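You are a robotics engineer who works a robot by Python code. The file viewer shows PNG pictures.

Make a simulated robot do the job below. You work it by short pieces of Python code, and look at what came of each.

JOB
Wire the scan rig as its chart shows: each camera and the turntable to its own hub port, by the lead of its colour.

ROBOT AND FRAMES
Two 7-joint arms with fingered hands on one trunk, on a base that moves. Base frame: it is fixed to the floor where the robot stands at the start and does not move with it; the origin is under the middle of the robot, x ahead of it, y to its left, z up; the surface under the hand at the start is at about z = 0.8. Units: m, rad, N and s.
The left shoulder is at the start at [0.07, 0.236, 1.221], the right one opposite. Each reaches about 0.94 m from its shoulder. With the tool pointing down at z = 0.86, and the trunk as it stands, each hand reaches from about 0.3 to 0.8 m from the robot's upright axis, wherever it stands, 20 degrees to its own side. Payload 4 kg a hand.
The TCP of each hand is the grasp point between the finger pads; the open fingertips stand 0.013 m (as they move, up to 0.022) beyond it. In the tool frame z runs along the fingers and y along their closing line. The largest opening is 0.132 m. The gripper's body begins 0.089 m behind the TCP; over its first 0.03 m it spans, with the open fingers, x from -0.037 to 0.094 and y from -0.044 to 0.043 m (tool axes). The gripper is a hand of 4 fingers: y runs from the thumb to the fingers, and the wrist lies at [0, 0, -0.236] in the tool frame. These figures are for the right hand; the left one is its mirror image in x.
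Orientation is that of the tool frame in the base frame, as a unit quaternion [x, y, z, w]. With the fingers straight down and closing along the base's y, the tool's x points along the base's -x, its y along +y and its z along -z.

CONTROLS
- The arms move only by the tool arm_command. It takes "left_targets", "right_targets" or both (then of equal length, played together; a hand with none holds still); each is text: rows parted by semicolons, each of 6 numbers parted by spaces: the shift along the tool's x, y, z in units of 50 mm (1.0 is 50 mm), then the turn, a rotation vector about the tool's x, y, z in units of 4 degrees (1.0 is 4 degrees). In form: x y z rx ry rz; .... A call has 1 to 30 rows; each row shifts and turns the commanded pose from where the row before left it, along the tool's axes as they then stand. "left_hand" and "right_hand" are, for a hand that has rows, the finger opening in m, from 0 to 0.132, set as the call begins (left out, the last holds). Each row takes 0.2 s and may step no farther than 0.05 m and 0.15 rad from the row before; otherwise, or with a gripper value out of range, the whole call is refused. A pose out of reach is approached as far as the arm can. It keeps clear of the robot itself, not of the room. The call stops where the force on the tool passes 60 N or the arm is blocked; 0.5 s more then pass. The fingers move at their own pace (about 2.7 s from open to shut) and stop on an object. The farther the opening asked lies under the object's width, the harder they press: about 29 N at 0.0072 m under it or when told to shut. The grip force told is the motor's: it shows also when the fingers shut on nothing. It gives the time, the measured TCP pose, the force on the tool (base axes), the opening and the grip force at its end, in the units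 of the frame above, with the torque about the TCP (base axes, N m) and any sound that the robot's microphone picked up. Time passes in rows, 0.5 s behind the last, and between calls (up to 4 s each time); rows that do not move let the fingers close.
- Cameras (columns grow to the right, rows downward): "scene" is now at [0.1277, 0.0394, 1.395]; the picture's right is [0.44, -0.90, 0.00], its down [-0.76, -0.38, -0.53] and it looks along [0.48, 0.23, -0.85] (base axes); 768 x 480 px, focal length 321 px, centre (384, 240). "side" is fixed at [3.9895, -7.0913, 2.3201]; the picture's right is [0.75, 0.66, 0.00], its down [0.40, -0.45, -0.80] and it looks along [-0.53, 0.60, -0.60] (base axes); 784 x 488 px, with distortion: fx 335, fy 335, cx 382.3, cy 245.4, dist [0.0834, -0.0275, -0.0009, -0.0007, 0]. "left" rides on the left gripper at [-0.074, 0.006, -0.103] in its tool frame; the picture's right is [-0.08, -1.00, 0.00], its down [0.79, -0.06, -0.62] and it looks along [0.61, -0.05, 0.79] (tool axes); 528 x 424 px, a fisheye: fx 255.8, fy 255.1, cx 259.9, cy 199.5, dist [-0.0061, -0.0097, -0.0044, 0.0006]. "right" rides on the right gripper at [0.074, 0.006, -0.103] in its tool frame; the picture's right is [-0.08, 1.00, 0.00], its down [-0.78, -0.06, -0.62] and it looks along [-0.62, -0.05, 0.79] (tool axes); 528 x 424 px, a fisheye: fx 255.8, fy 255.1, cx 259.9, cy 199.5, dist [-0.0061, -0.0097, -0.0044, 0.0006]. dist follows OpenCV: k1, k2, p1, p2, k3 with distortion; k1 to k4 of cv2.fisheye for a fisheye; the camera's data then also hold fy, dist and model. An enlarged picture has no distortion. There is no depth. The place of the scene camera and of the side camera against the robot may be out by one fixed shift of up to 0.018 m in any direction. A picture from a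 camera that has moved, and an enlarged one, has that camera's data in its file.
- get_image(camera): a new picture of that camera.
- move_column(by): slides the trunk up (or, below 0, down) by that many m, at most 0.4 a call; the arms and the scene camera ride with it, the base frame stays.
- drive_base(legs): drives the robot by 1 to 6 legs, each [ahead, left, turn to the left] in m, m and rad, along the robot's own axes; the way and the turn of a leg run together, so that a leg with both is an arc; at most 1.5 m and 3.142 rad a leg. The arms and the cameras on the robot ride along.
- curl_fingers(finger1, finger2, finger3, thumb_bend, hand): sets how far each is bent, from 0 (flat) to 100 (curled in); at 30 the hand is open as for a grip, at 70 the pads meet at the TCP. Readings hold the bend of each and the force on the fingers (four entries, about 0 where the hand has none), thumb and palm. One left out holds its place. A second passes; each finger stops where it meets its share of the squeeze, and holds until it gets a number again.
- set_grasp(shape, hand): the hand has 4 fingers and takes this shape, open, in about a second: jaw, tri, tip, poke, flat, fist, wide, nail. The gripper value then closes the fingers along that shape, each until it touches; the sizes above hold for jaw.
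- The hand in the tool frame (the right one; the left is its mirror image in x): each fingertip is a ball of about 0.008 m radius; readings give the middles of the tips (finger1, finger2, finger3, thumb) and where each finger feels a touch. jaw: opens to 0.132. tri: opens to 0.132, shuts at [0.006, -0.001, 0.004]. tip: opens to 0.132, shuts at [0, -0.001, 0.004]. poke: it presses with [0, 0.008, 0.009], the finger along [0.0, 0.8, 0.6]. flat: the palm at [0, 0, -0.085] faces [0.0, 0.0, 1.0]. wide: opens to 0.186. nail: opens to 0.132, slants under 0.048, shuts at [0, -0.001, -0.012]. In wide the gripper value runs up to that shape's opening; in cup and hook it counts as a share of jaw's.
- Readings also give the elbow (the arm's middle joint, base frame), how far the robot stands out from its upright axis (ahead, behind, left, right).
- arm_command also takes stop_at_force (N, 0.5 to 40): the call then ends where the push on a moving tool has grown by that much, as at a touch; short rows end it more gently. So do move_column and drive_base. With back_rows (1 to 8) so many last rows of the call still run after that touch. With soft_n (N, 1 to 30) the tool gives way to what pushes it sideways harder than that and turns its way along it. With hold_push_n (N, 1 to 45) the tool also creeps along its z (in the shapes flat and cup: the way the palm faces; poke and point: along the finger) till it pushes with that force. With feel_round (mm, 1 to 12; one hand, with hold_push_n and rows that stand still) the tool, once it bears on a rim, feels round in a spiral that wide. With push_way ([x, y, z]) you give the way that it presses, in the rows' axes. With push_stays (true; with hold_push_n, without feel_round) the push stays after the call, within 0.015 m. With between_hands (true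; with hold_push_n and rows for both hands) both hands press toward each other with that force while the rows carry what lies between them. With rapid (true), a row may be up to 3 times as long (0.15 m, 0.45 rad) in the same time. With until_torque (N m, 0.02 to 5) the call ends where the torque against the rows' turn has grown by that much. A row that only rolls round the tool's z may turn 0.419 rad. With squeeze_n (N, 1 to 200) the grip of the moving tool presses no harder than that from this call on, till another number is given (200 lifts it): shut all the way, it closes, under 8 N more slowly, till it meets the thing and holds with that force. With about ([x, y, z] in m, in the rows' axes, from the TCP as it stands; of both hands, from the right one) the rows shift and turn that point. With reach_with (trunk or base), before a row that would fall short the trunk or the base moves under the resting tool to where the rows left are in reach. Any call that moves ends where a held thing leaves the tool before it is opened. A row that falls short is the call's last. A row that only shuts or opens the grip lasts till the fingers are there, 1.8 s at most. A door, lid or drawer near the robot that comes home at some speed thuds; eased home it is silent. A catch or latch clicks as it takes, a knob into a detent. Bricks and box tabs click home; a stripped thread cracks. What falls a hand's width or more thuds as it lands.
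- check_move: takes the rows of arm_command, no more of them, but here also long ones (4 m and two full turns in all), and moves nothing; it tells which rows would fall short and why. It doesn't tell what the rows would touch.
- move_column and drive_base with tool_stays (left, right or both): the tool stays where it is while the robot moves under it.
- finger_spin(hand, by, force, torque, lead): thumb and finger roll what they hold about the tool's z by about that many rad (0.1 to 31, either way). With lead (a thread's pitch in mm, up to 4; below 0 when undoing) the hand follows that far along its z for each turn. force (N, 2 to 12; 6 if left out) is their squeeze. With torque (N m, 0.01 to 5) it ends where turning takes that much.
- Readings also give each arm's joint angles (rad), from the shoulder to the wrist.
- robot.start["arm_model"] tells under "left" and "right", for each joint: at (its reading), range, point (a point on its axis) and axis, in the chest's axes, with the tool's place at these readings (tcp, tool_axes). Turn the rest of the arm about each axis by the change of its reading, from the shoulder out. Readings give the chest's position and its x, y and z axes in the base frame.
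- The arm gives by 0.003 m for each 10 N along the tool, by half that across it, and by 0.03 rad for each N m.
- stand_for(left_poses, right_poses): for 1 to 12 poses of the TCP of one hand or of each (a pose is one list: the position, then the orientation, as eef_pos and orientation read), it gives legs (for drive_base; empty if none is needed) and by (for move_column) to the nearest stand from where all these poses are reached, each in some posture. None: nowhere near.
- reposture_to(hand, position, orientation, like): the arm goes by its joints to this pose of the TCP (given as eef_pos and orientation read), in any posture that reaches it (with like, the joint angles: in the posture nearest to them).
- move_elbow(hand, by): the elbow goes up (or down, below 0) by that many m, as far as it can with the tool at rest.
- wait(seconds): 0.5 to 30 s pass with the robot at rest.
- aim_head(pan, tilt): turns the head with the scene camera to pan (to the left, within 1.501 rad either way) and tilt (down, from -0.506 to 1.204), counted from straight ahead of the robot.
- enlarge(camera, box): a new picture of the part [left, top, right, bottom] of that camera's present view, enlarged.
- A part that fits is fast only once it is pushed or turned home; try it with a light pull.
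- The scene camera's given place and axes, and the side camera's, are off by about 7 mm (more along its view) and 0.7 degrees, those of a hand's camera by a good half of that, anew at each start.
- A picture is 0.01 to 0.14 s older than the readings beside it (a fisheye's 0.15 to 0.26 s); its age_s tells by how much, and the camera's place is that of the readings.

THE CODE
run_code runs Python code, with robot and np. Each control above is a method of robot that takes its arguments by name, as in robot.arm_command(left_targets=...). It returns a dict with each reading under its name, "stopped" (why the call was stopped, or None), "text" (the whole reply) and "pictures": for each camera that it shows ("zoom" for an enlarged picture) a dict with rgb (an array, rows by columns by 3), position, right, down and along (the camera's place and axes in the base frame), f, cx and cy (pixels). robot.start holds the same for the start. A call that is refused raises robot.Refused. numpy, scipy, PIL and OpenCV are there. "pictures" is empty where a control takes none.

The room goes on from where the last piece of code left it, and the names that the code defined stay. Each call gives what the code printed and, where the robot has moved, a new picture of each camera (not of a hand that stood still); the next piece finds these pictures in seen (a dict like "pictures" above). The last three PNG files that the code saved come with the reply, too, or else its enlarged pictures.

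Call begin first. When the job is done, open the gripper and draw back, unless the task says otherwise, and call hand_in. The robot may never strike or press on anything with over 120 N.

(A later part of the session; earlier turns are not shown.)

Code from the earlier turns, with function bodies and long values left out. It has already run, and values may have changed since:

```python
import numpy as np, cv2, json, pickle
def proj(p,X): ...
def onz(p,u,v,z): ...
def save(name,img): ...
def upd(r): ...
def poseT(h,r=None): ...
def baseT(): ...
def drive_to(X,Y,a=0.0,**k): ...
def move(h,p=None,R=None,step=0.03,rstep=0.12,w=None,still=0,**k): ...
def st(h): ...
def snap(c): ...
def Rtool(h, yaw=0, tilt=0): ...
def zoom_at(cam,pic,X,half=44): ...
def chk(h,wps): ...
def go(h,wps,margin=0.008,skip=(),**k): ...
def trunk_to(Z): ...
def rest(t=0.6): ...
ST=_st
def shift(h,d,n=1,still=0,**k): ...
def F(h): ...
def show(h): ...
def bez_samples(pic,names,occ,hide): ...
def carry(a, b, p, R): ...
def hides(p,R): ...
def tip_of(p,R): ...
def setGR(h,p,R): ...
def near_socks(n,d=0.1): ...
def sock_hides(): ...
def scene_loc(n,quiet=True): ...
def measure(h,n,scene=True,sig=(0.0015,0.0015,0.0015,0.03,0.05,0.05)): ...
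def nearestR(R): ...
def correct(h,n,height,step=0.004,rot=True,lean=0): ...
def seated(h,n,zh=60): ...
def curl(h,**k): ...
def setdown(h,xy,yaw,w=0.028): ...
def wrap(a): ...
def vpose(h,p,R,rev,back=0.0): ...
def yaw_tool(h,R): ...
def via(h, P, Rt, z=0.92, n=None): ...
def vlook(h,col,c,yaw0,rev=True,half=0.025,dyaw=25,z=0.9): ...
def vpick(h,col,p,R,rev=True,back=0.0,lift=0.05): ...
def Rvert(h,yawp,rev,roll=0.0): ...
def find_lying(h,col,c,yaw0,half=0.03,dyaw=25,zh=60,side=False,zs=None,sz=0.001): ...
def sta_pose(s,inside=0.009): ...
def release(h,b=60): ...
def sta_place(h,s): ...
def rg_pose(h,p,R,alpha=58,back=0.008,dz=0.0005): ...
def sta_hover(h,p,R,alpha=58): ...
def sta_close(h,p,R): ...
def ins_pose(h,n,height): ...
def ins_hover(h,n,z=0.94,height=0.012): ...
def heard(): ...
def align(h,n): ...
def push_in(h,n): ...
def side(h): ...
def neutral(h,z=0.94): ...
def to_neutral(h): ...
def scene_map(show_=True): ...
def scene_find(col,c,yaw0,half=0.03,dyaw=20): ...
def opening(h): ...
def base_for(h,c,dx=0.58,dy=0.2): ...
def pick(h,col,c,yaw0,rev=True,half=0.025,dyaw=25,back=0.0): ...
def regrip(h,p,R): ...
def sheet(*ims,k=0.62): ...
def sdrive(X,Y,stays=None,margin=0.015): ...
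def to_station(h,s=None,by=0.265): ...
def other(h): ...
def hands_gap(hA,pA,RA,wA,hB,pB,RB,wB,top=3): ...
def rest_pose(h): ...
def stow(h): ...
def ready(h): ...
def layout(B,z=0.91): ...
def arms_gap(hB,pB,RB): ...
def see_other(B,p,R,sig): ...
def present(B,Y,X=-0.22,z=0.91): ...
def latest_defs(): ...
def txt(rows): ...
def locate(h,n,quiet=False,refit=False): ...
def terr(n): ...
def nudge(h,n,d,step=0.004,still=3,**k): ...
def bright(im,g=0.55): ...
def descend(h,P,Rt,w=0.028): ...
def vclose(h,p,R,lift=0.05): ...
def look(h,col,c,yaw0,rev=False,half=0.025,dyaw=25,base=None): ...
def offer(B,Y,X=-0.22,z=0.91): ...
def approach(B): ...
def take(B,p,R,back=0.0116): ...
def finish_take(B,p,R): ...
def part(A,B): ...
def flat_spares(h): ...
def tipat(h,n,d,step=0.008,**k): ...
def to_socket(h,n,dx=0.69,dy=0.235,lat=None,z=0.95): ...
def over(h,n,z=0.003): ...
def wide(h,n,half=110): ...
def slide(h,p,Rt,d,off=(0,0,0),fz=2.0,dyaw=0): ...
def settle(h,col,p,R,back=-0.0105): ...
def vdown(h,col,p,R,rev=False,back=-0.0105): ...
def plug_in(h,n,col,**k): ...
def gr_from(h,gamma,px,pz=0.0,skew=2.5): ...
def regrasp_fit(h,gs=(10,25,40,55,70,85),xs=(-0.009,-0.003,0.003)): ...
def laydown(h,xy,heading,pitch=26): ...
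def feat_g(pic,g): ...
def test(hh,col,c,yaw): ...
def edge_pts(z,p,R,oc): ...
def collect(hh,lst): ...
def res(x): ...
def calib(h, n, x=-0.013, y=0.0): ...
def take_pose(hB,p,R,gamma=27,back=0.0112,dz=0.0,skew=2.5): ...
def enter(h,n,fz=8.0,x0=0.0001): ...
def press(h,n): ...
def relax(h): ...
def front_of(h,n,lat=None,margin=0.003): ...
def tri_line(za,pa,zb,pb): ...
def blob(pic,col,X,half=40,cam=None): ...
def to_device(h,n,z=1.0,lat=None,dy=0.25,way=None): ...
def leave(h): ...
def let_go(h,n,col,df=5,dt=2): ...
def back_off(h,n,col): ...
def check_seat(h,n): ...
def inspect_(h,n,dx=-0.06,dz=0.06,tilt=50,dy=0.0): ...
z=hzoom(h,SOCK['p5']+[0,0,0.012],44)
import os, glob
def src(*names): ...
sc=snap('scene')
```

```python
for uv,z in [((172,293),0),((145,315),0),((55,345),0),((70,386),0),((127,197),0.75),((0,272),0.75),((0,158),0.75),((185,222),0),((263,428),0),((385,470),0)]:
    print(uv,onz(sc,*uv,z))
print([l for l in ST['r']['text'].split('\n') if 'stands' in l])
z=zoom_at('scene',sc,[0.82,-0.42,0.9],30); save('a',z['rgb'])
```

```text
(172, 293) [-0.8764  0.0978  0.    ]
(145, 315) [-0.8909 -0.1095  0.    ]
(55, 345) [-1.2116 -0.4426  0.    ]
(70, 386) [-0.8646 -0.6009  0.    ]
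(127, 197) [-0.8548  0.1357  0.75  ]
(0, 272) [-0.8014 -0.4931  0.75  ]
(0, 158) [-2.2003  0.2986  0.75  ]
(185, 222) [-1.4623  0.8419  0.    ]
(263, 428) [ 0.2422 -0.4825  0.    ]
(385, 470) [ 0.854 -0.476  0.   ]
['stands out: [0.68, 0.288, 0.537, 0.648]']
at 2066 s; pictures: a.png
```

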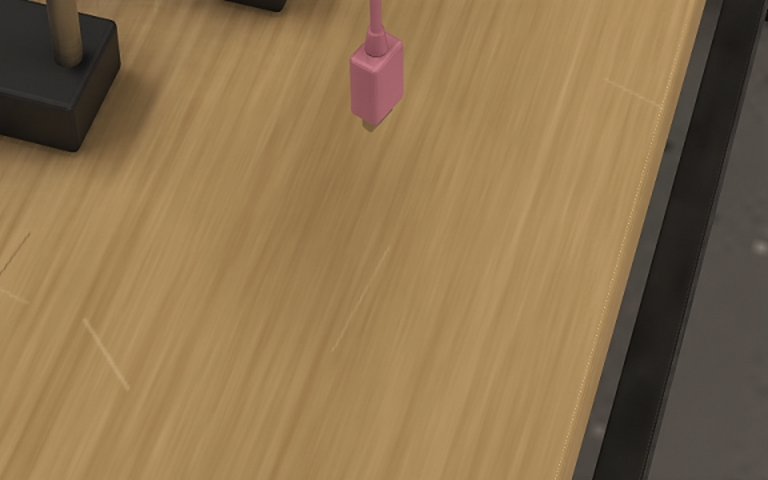

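```python
r=drive_to(1.0275,-1.31,np.pi/2,stop_at_force=2); print(baseT(),r['stopped'])
if not r['stopped']:
    r=drive_to(0.50,-1.31,np.pi/2,stop_at_force=2); print(baseT(),r['stopped'])
st('left'); show('left')
```

```text
[ 1.0256 -1.2995  1.5613] None
[ 0.4943 -1.3179  1.5813] None
left p [ 0.2777 -0.6581  1.5653] z [-0.0172  0.9249 -0.3799] y [ 0.9998  0.018  -0.0013] w 0.0916 gf 16.6 F [-0.3 -0.3 -1.1] q [2.438, 0.805, -1.805, 1.969, -1.223, -0.38, 1.126] elb [ 0.03 -1.07  1.65]
left fingers w 0.0916 bend [16.0, 68.0, 0.0, 65.0] ff [0.0, 15.8, 0.0, 0.0, 15.7, 0.0] tips [[-0.0236, 0.0867, 0.0005], [-0.0004, 0.0121, 0.0052], [0.0233, 0.1033, -0.0135], [-0.0001, -0.0167, 0.0027]]
at 2081 s; pictures: scene, right, left, side
```

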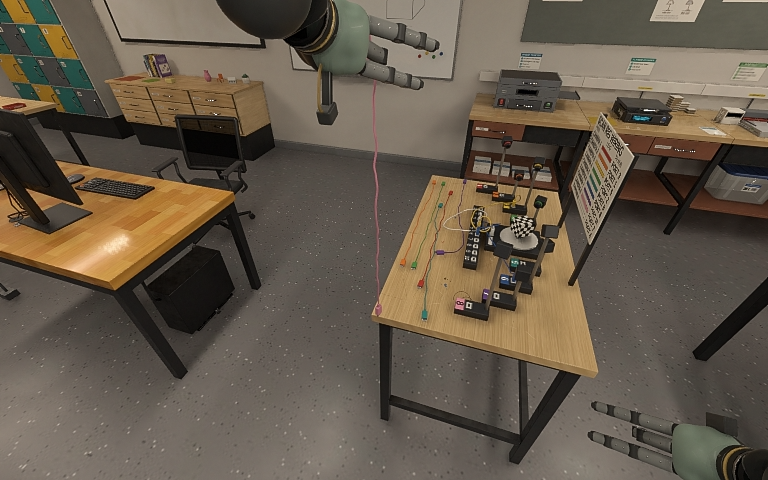

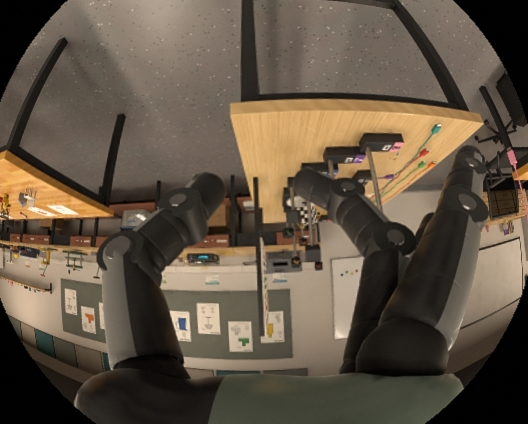

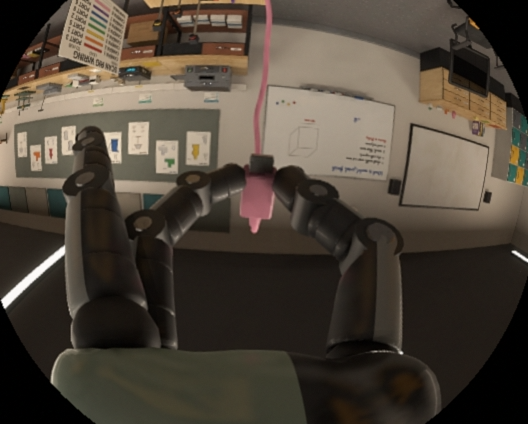

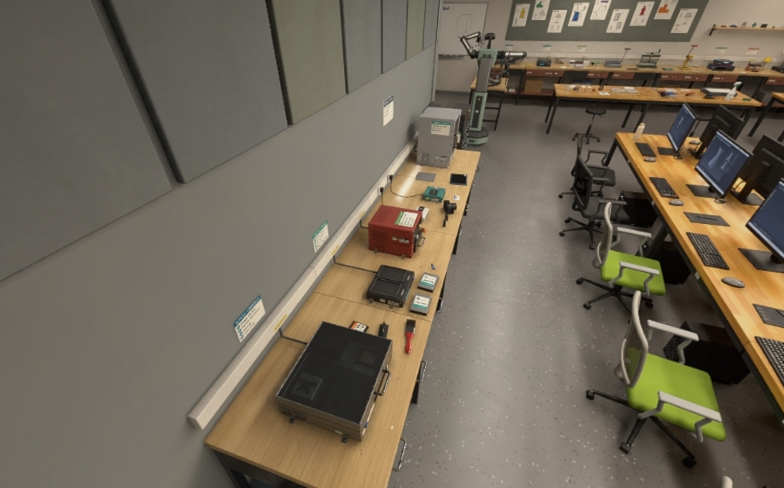

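```python
sc=snap('scene'); z=zoom_at('scene',sc,[0.42,-0.33,0.8],(64,40)); save('a',z['rgb'])
r=drive_to(-0.32,-0.88,0,stop_at_force=2); print(baseT(),r['stopped'])
st('left'); show('left')
```

```text
> cut short: leg 1
[-0.3109 -0.8523 -0.0367] None
left p [ 0.3602 -0.67    1.5632] z [ 0.9247 -0.0332 -0.3793] y [-0.0361 -0.9993 -0.0006] w 0.0916 gf 16.0 F [-0.4 -0.6 -0.3] q [2.438, 0.805, -1.805, 1.967, -1.223, -0.38, 1.124] elb [-0.04 -0.4   1.64]
left fingers w 0.0916 bend [16.0, 68.0, 0.0, 65.0] ff [0.0, 15.8, 0.0, 0.1, 15.7, 0.0] tips [[-0.0236, 0.0867, 0.0005], [-0.0004, 0.0121, 0.0052], [0.0233, 0.1033, -0.0135], [-0.0001, -0.0167, 0.0027]]
at 2105 s; pictures: scene, right, left, side, a.png
```

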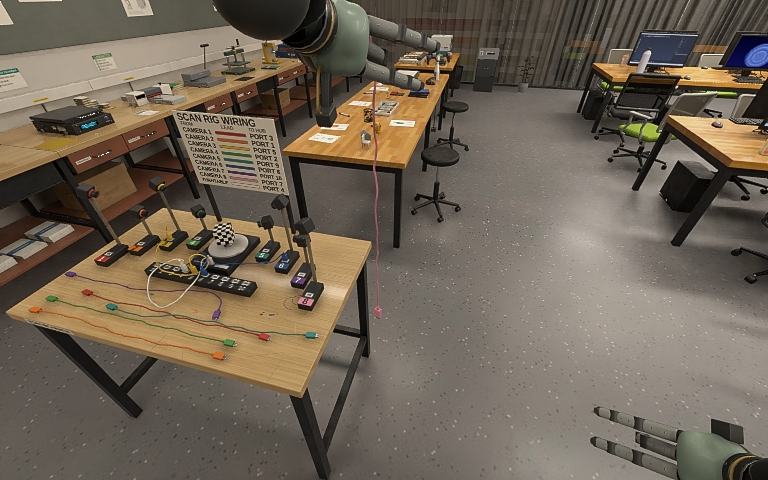

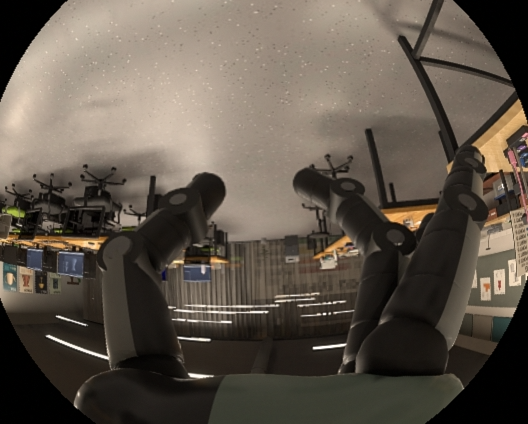

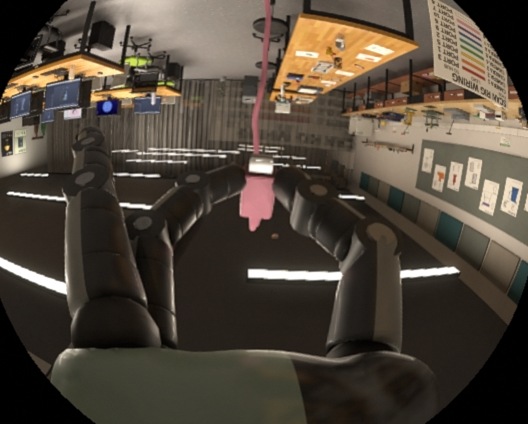

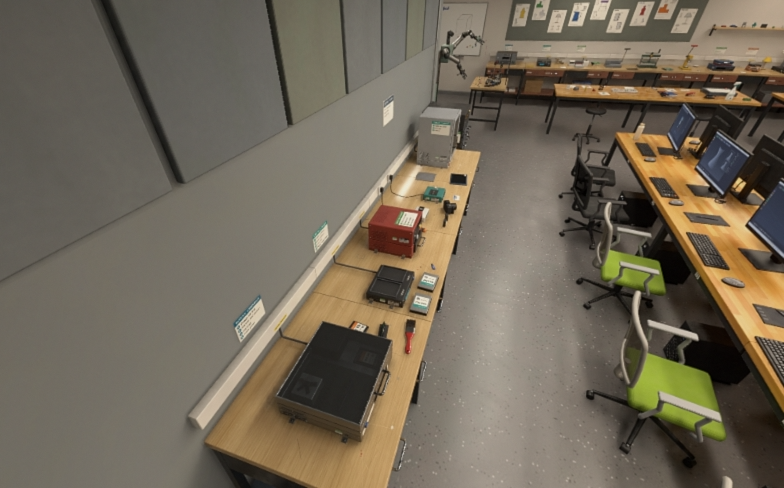

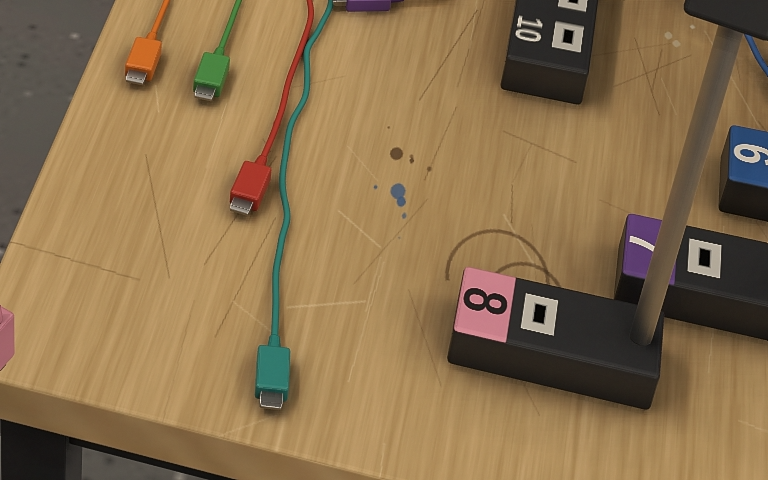

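```python
p,R=poseT('left'); print(chk('left',[(p+[-0.09,0,0],R)]).get('left hand would fall short'))
r=move('left',p+[-0.09,0,0],R,step=0.005); st('left')
r=drive_to(-0.33,-0.63,0,stop_at_force=2); print(baseT(),r['stopped']); rest(3); st('left')
sc=snap('scene'); p,R=poseT('left'); z=zoom_at('scene',sc,[p[0]+0.045,p[1],0.87],(48,30)); save('a',z['rgb'])
```

```text
None
left p [ 0.2699 -0.6698  1.5653] z [ 0.9257 -0.0333 -0.3768] y [-0.036  -0.9994 -0.0001] w 0.0916 gf 15.9 F [-0.2  0.3 -0.6] q [2.618, 0.859, -1.801, 2.244, -1.365, -0.279, 1.37] elb [-0.09 -0.39  1.66]
[-0.3261 -0.6268 -0.0047] None
left p [ 0.2464 -0.4274  1.5633] z [ 0.9252 -0.0019 -0.3794] y [-0.0021 -1.      0.    ] w 0.0916 gf 15.9 F [-0.2  0.1 -0.3] q [2.618, 0.857, -1.801, 2.244, -1.367, -0.278, 1.372] elb [-0.12 -0.15  1.66]
at 2119 s; pictures: scene, right, left, side, a.png
```

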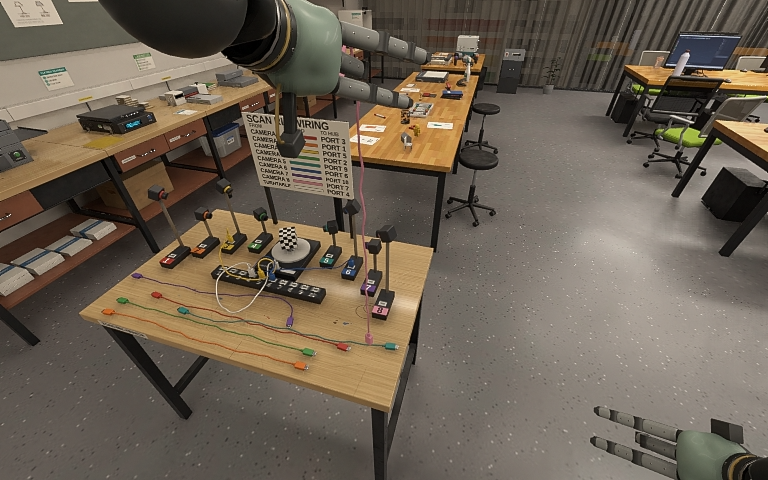

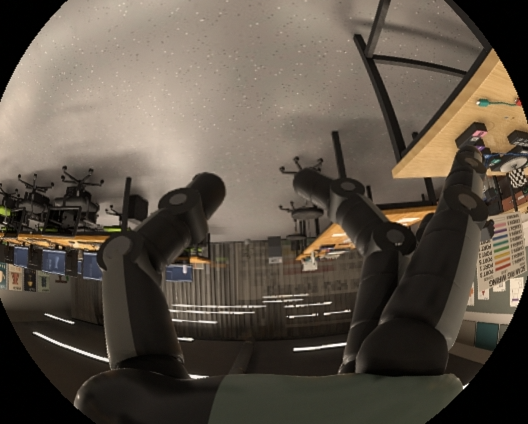

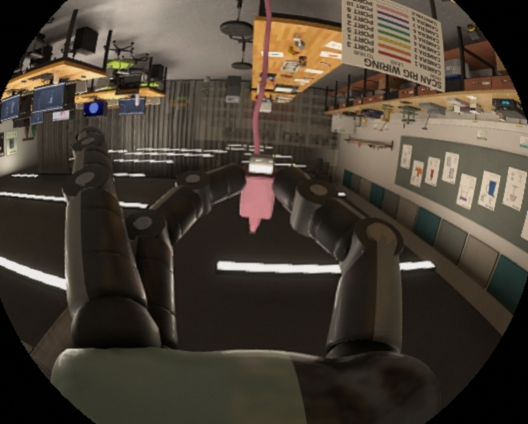

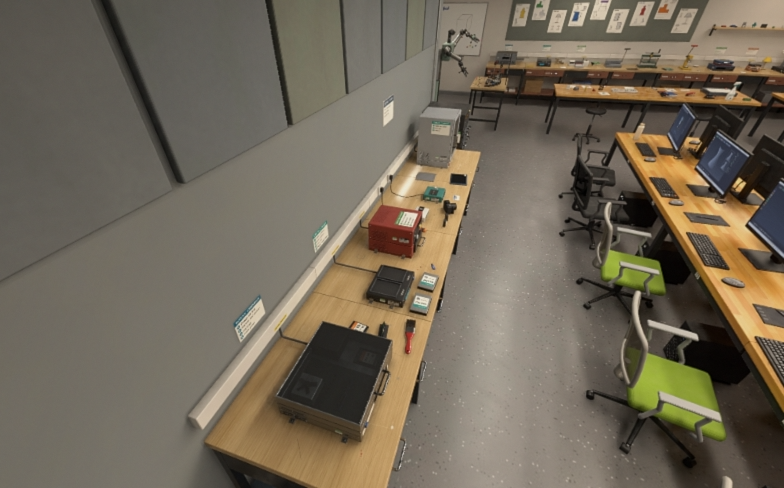

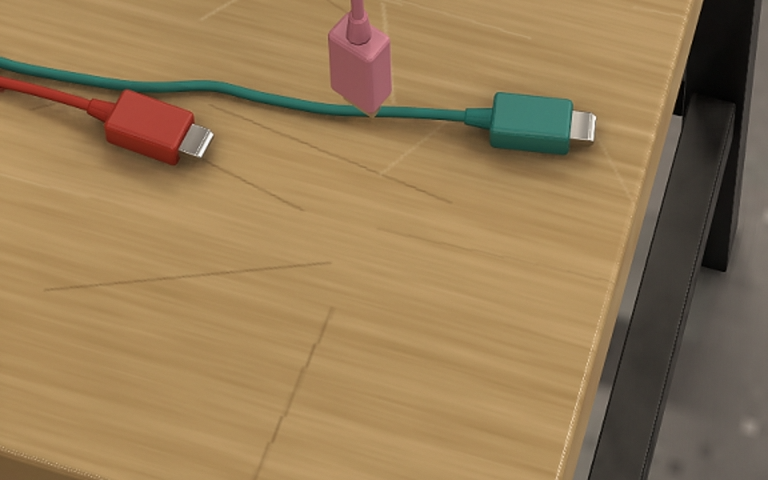

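```python
src('chk','ik','chest_at','repost')
H=np.array([0.292,-0.427])
def hang(yaw,tilt,z,H=H): return np.r_[H-0.046*np.array([np.cos(np.radians(yaw)),np.sin(np.radians(yaw))]),z],Rtool('left',yaw,tilt)
for yaw in [-40,-60,-85]:
    for tilt in [68,50]:
        c=chk('left',[hang(yaw/2,68,1.54),hang(yaw,tilt,1.52)]); print(yaw,tilt,{k:v for k,v in c.items() if 'short' in k})
```

```text
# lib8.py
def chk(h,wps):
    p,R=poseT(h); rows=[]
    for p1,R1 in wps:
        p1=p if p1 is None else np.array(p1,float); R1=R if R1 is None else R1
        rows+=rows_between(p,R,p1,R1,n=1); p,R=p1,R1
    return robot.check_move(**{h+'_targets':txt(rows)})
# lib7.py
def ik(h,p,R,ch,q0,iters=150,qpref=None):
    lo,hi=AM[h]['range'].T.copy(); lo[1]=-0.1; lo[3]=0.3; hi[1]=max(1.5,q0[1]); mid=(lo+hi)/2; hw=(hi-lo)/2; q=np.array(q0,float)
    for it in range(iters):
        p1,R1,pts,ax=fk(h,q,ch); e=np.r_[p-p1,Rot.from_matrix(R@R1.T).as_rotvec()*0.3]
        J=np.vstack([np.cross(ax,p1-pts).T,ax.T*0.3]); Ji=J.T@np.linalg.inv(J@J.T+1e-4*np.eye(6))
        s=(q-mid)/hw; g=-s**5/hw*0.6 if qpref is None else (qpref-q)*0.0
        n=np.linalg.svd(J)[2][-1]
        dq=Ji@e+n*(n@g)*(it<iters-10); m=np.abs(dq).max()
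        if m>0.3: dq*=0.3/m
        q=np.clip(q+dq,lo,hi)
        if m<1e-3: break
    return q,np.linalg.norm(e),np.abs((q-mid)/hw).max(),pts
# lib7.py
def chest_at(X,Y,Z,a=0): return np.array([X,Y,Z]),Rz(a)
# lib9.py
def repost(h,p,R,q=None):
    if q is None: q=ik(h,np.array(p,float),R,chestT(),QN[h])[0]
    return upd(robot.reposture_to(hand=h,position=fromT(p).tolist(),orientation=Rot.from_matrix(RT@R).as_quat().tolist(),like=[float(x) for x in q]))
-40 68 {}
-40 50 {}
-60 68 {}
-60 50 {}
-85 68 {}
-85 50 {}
at 2119 s; pictures: scene, side
```

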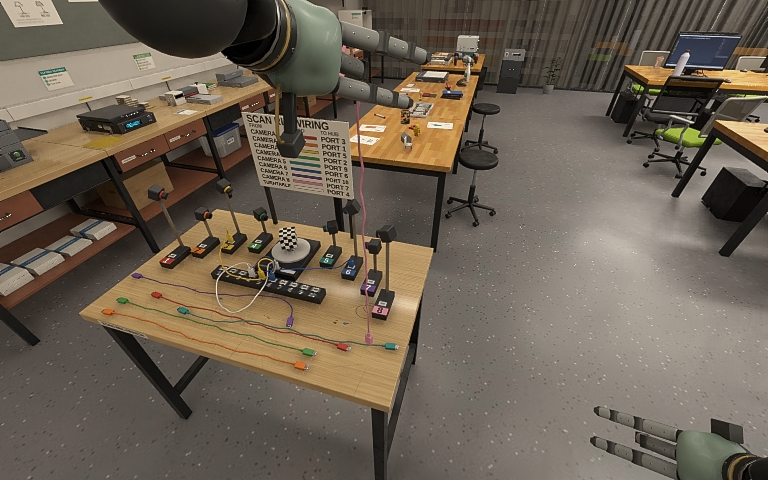

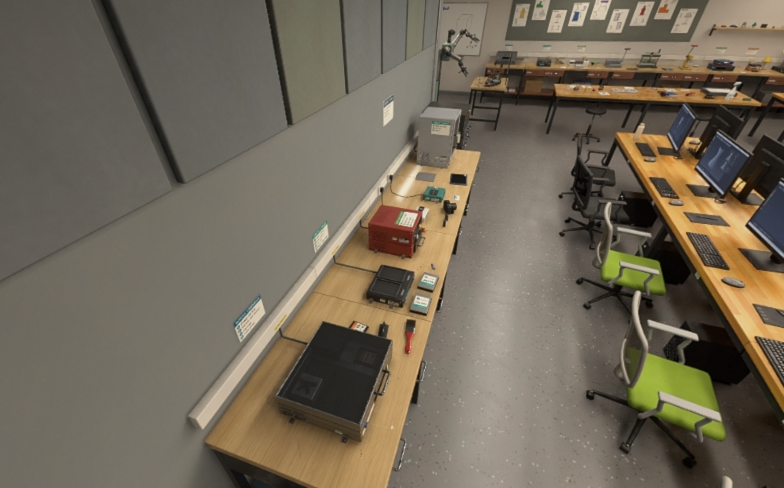

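```python
W=[hang(-20,68,1.56),hang(-40,68,1.55),hang(-60,68,1.54),hang(-80,68,1.53)]
print(chk('left',W)['text'][:600])
r=go('left',W,step=0.01,rstep=0.04); rest(4); st('left'); show('left')
sc=snap('scene'); z=zoom_at('scene',sc,[H[0],H[1],0.85],(48,30)); save('a',z['rgb'])
```

```text
every row is in reach
left fingertips at the last pose, as now bent (base frame): [[0.332, -0.281, 1.51], [0.402, -0.251, 1.529], [0.32, -0.294, 1.557], [0.425, -0.234, 1.53]]
left p [ 0.2831 -0.3815  1.5308] z [ 0.1592 -0.9147 -0.3715] y [-0.9847 -0.1739  0.0062] w 0.0916 gf 15.8 F [-0.1  0.1 -0.2] q [2.257, 1.066, -1.951, 1.377, -0.667, 1.178, -0.243] elb [-0.1  -0.11  1.56]
left fingers w 0.0916 bend [16.0, 68.0, 0.0, 65.0] ff [0.1, 15.7, 0.0, 0.0, 15.8, 0.0] tips [[-0.0236, 0.0867, 0.0005], [-0.0004, 0.0121, 0.0052], [0.0233, 0.1033, -0.0135], [-0.0001, -0.0167, 0.0027]]
at 2131 s; pictures: scene, left, side, a.png
```

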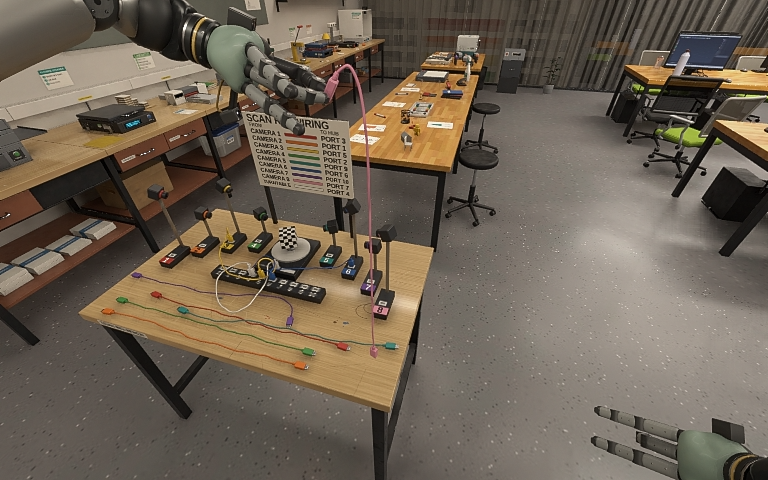

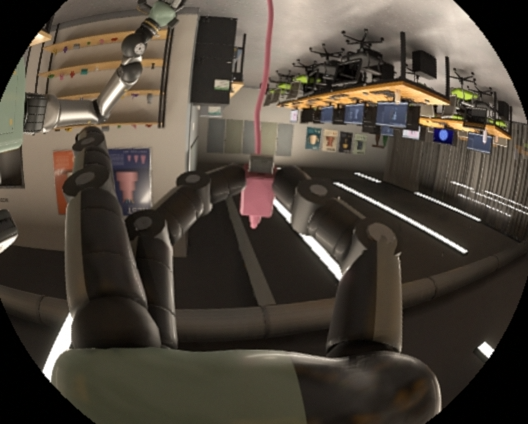

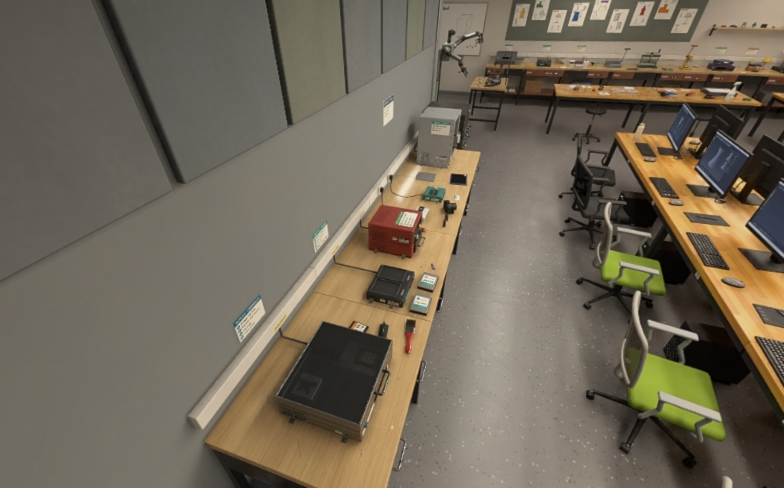

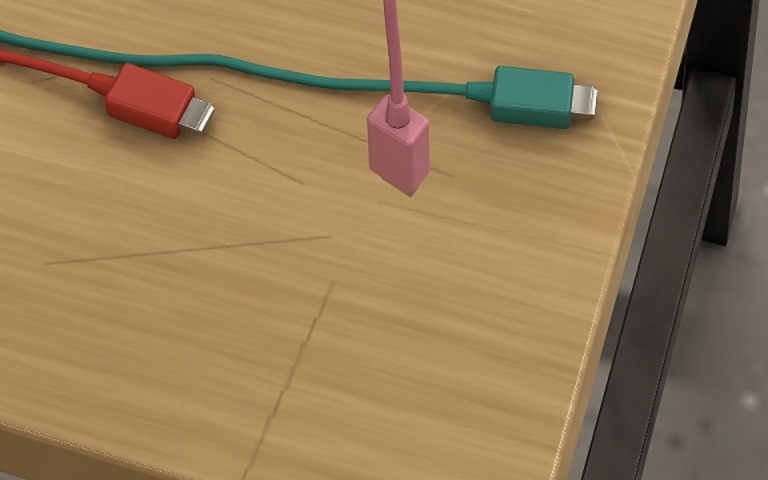

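```python
ims=[]
for i in range(4):
    rest(0.7); z=zoom_at('scene',sc,[H[0],H[1],0.85],(20,20)); ims.append(z['rgb'])
print(ims[0].shape); sheet(*ims,k=0.7)
```

```text
(480, 768, 3)
at 2134 s; pictures: scene, side
```

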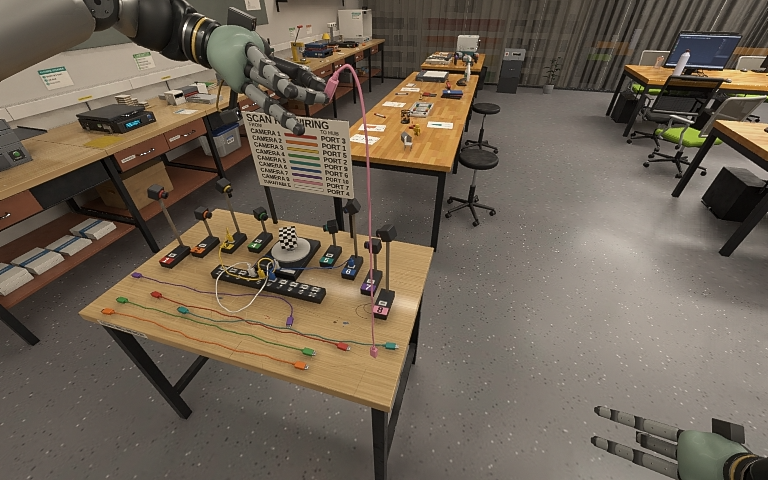

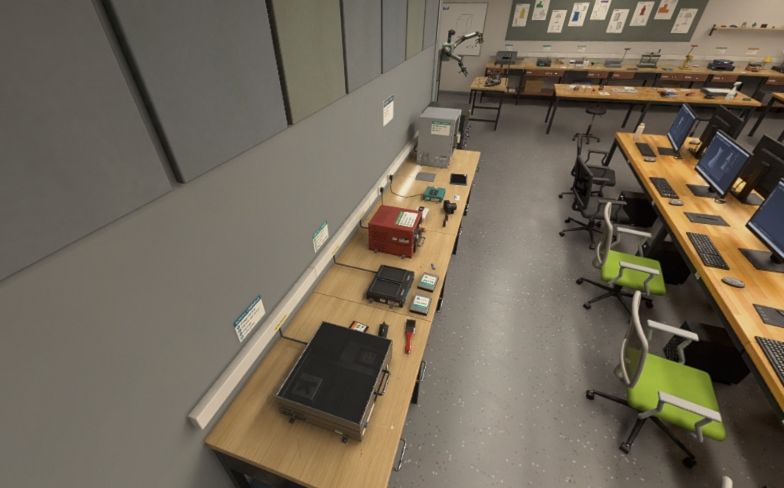

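View a.png

```text
The path a.png is not an absolute path, it should start with `/`. Maybe you meant /a.png?
```

```python
print(os.getcwd()); sheet(*[im[:,200:570] for im in ims],k=0.8)
```

```text
/workdir/runs/start0
at 2134 s; pictures: a.png
```

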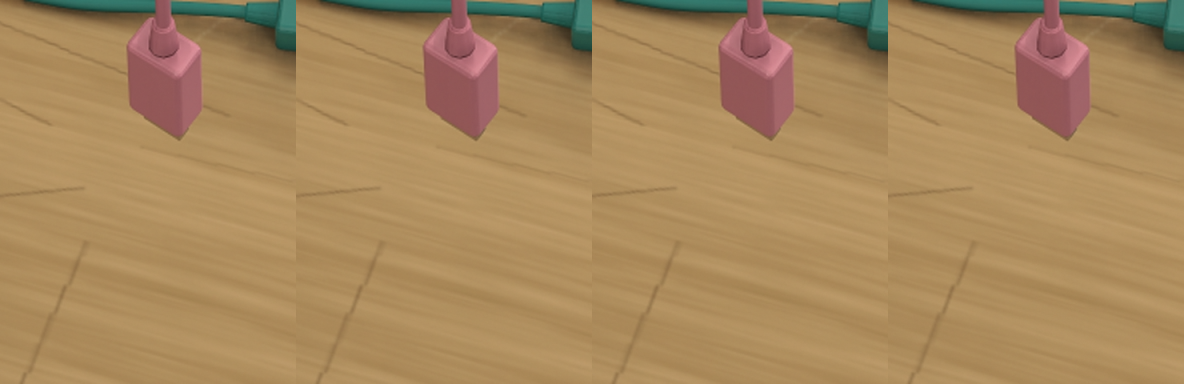

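```python
p,R=poseT('left'); move('left',p+[-0.01,0.01,-0.04],R,step=0.004); rest(2)
sc=snap('scene'); z=zoom_at('scene',sc,[0.33,-0.40,0.82],(48,30)); im=z['rgb'].copy()
for P in [(0.393,-0.46,0.806),(0.353,-0.324,0.806),(0.218,-0.51,0.7995),(0.28,-0.417,0.7995),(0.32,-0.417,0.7995)]:
    u=proj(z,np.array(P))[0]; cv2.drawMarker(im,(int(u[0]),int(u[1])),(255,255,255),0,12)
save('a',im); st('left')
```

```text
left p [ 0.2756 -0.3726  1.4912] z [ 0.1592 -0.9147 -0.3715] y [-0.9847 -0.1739  0.0062] w 0.0916 gf 15.9 F [-0.1  0.1 -0.4] q [2.211, 1.136, -1.962, 1.452, -0.651, 1.141, -0.29] elb [-0.11 -0.09  1.54]
at 2139 s; pictures: scene, left, side, a.png
```

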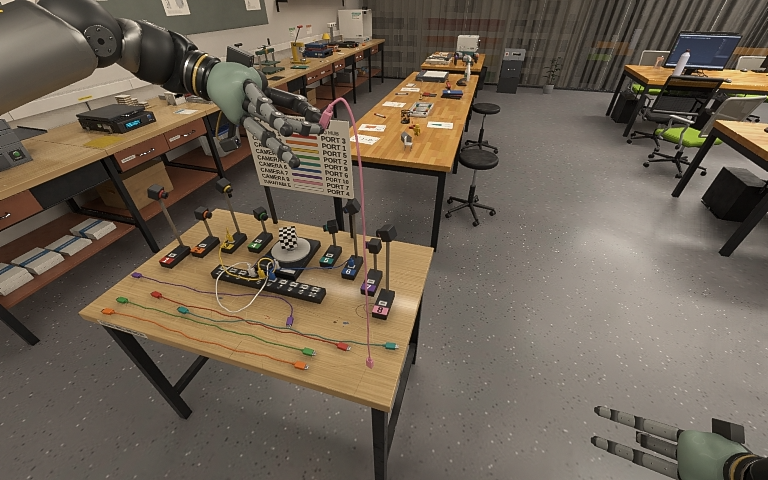

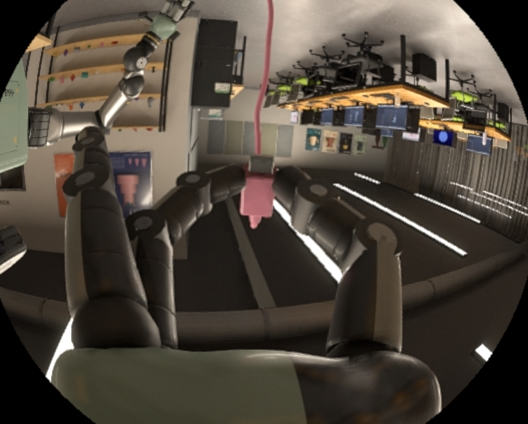

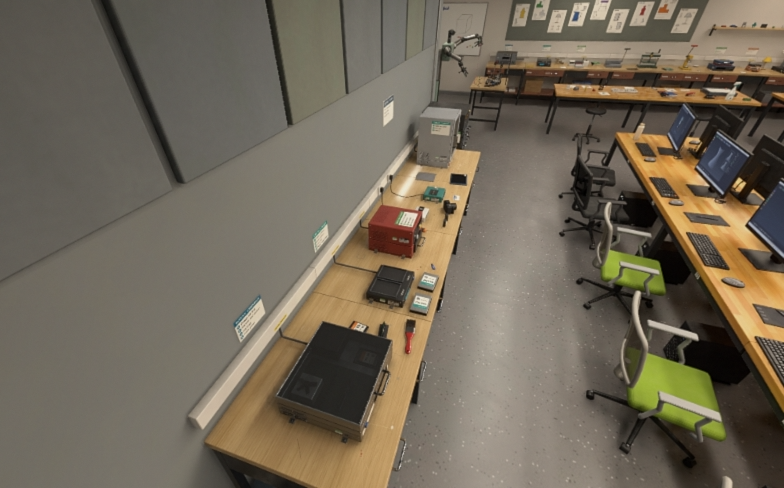

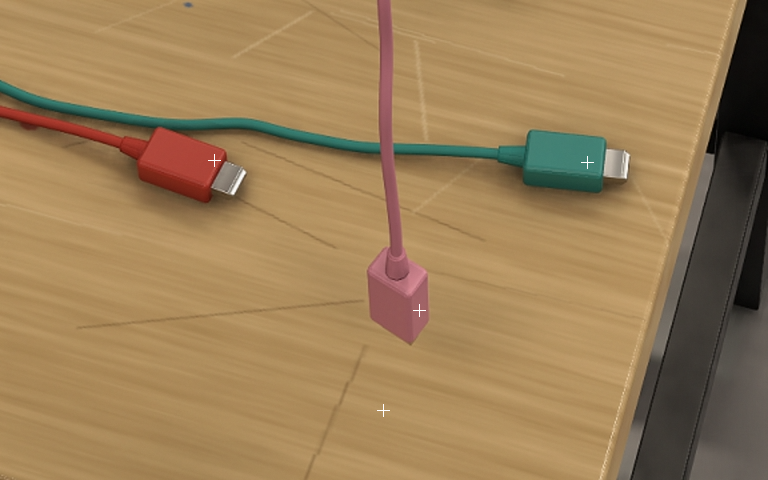

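```python
def peek(c,hw=(48,30),marks=()):
    sc=snap('scene'); z=zoom_at('scene',sc,c,hw); im=z['rgb'].copy()
    for P in marks:
        u=proj(z,np.array(P))[0]; cv2.drawMarker(im,(int(u[0]),int(u[1])),(255,255,255),0,12)
    return im
p,R=poseT('left'); move('left',p+[-0.015,0.004,0],R,step=0.002); move('left',p+[-0.015,0.004,-0.014],R,step=0.002); rest(1); i1=peek([0.33,-0.40,0.82])
move('left',p+[0.03,-0.004,-0.022],R,step=0.004); rest(1); i2=peek([0.33,-0.40,0.82])
sheet(i1,i2,k=0.8); st('left')
```

```text
left p [ 0.3053 -0.3753  1.4703] z [ 0.1543 -0.9156 -0.3714] y [-0.9858 -0.1678  0.0042] w 0.0916 gf 15.9 F [ 0.2  0.2 -0.4] q [2.119, 1.056, -1.953, 1.346, -0.602, 1.168, -0.318] elb [-0.08 -0.11  1.54]
at 2152 s; pictures: scene, left, side, a.png
```

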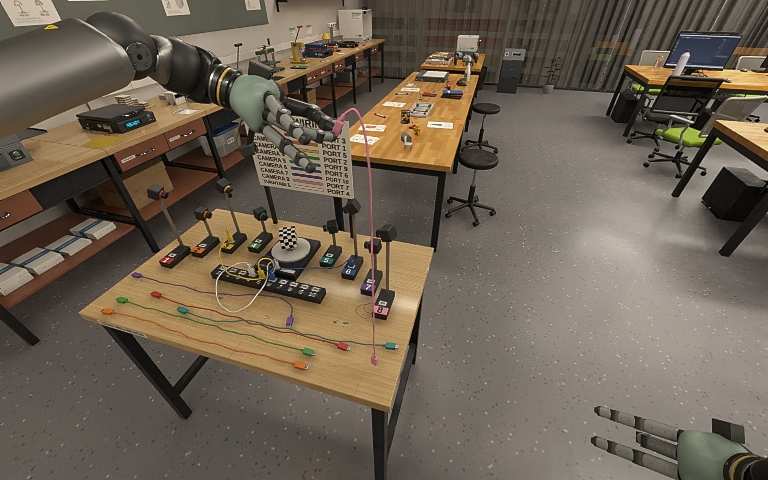

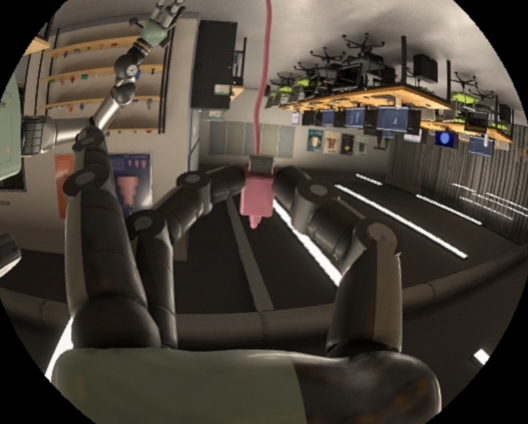

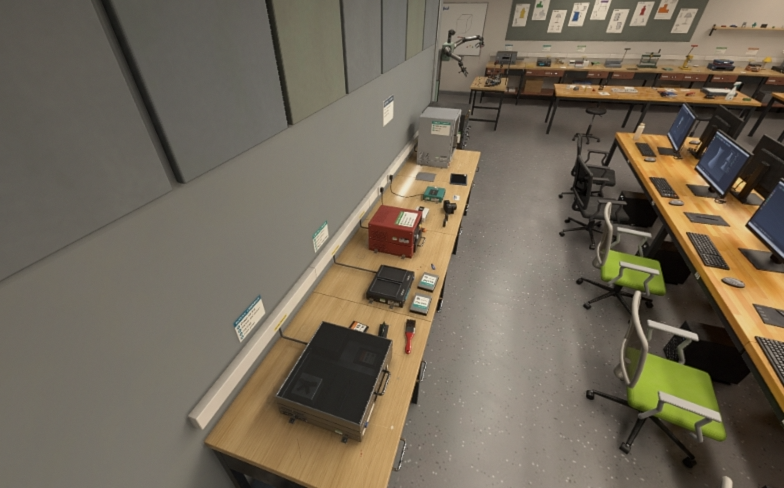

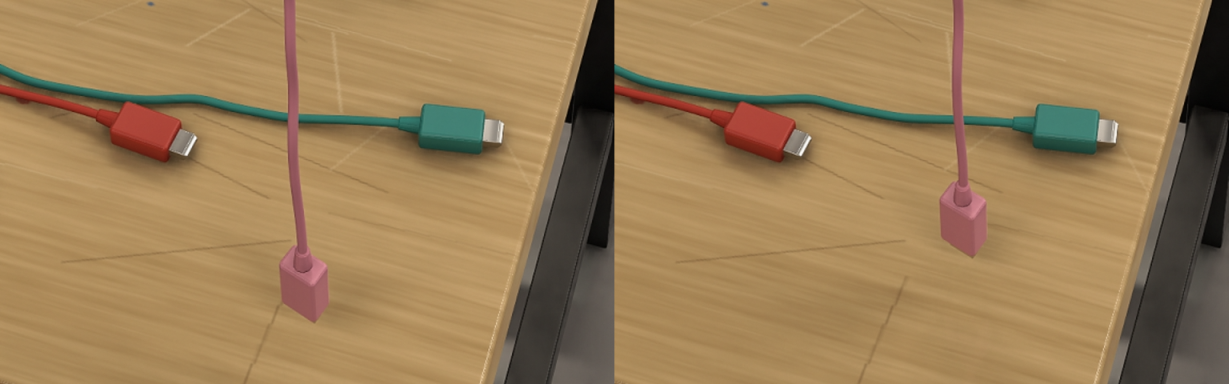

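```python
p,R=poseT('left'); move('left',p+[-0.035,0.008,0],R,step=0.002); rest(2); ims=[]
for i in range(4):
    shift('left',[0,0,-0.006],3,3); ims.append(peek([0.30,-0.42,0.82],(32,20))[:,230:530])
sheet(*ims,k=0.9); st('left')
```

```text
left p [ 0.2727 -0.3672  1.4458] z [ 0.1553 -0.9156 -0.3709] y [-0.9856 -0.1693  0.0052] w 0.0916 gf 16.0 F [0.2 0.1 0.1] q [2.161, 1.175, -2.009, 1.497, -0.583, 1.121, -0.319] elb [-0.11 -0.09  1.53]
at 2165 s; pictures: scene, left, side, a.png
```

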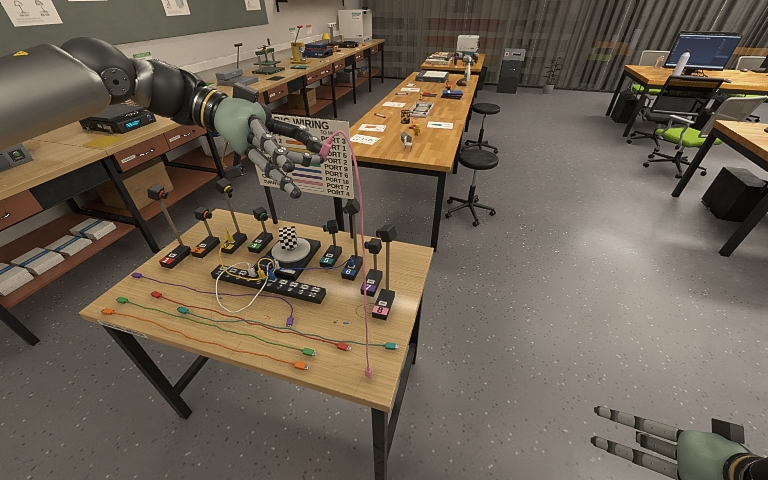

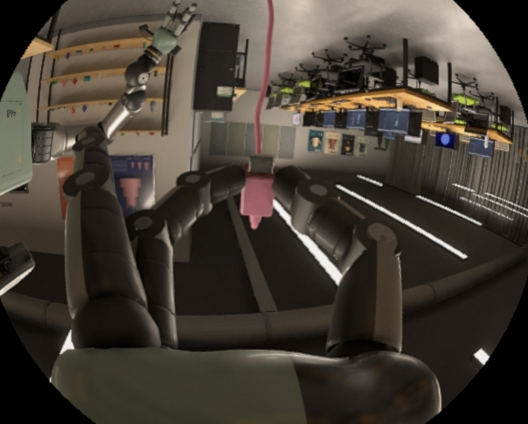

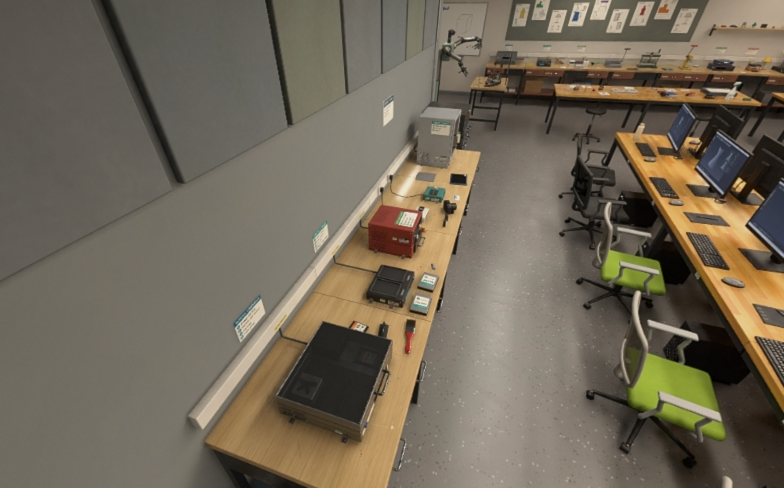

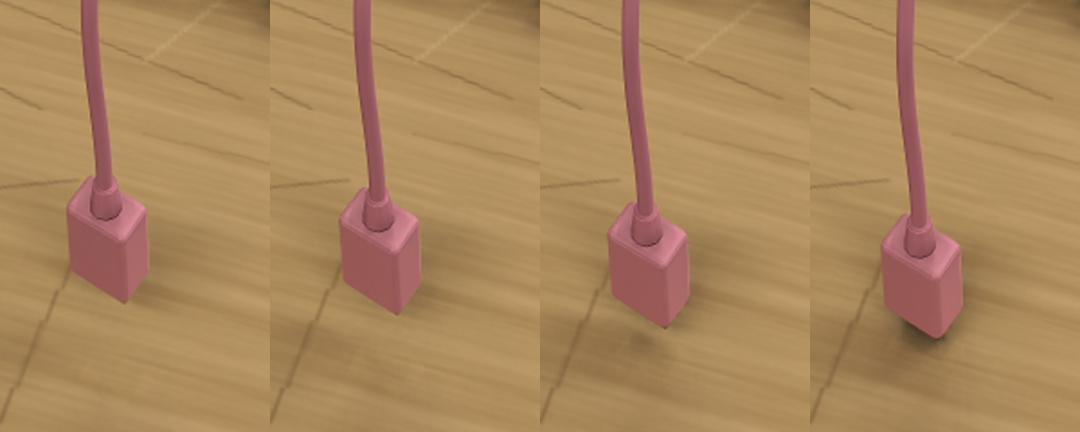

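```python
ims=[]
shift('left',[0,0,-0.003],2,2); shift('left',[0.04,-0.012,-0.004],10,3); ims.append(peek([0.30,-0.42,0.82],(32,20))[:,200:560])
shift('left',[0.01,0,-0.015],8,3); ims.append(peek([0.30,-0.42,0.82],(32,20))[:,200:560])
shift('left',[0.0,0.01,-0.025],10,3); ims.append(peek([0.30,-0.42,0.82],(32,20))[:,200:560])
sheet(*ims,k=0.9); st('left')
```

```text
left p [ 0.3218 -0.3692  1.3984] z [ 0.1553 -0.9156 -0.3709] y [-0.9856 -0.1693  0.0052] w 0.0916 gf 15.6 F [-0.2  0.  -0. ] q [1.99, 1.054, -1.991, 1.321, -0.478, 1.154, -0.358] elb [-0.07 -0.11  1.52]
at 2174 s; pictures: scene, left, side, a.png
```

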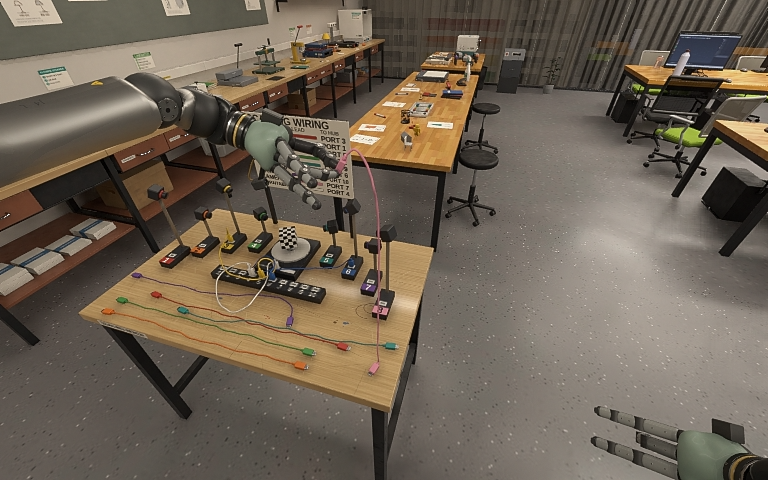

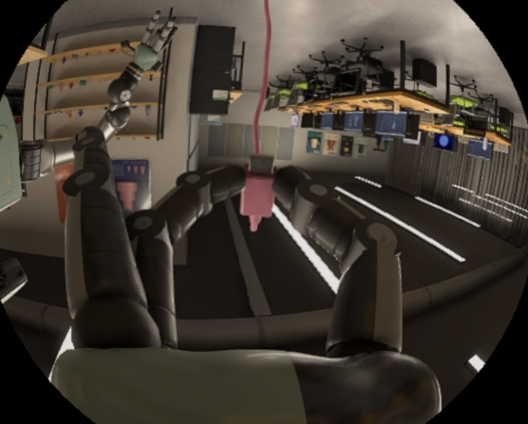

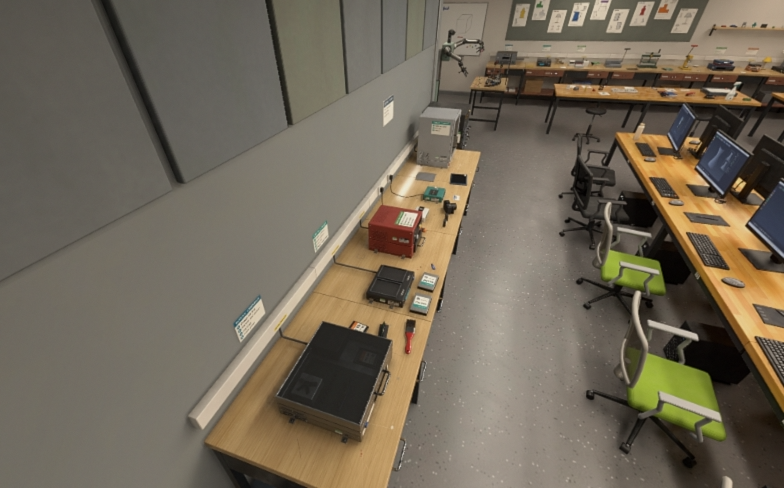

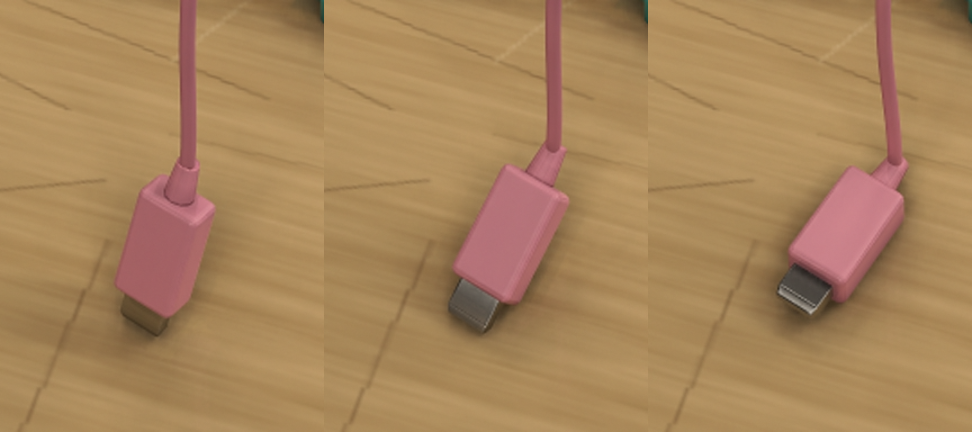

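```python
h='left'
go(h,[((0.37,-0.345,1.345),Rtool(h,-80,62)),((0.38,-0.29,1.29),Rtool(h,-85,52))],step=0.008,rstep=0.04)
r=drive_to(-0.33,-0.52,0,stop_at_force=2); trunk_to(1.36); st(h)
p,R=poseT(h); go(h,[((0.37,-0.10,1.08),Rtool(h,-90,25))],step=0.008,rstep=0.04); st(h); show(h)
upd(robot.aim_head(pan=0.3,tilt=0.9)); save('a',peek([0.35,-0.28,0.85],(128,80)))
```

```text
left p [ 0.3759 -0.1813  1.2031] z [ 0.0759 -0.7814 -0.6194] y [-0.9954 -0.0959 -0.001 ] w 0.0916 gf 16.0 F [ 0.4  0.4 -0.3] q [1.878, 0.691, -2.389, 0.707, -0.36, 1.478, -0.543] elb [ 0.02 -0.09  1.42]
Traceback (most recent call last):
  File "code205", line 4, in <module>
    p,R=poseT(h); go(h,[((0.37,-0.10,1.08),Rtool(h,-90,25))],step=0.008,rstep=0.04); st(h); show(h)
                  ~~^^^^^^^^^^^^^^^^^^^^^^^^^^^^^^^^^^^^^^^^^^^^^^^^^^^^^^^^^^^^^^^
Bad: row 1 (row 1: joint 3, 4 at its end (1 is at the shoulder); short by 0.022 m and 0.07 rad; another posture of the arm reaches the last pose; with reach_with the robot looks for a place from which the rows are in reach)
at 2185 s; pictures: scene, right, left, side
```

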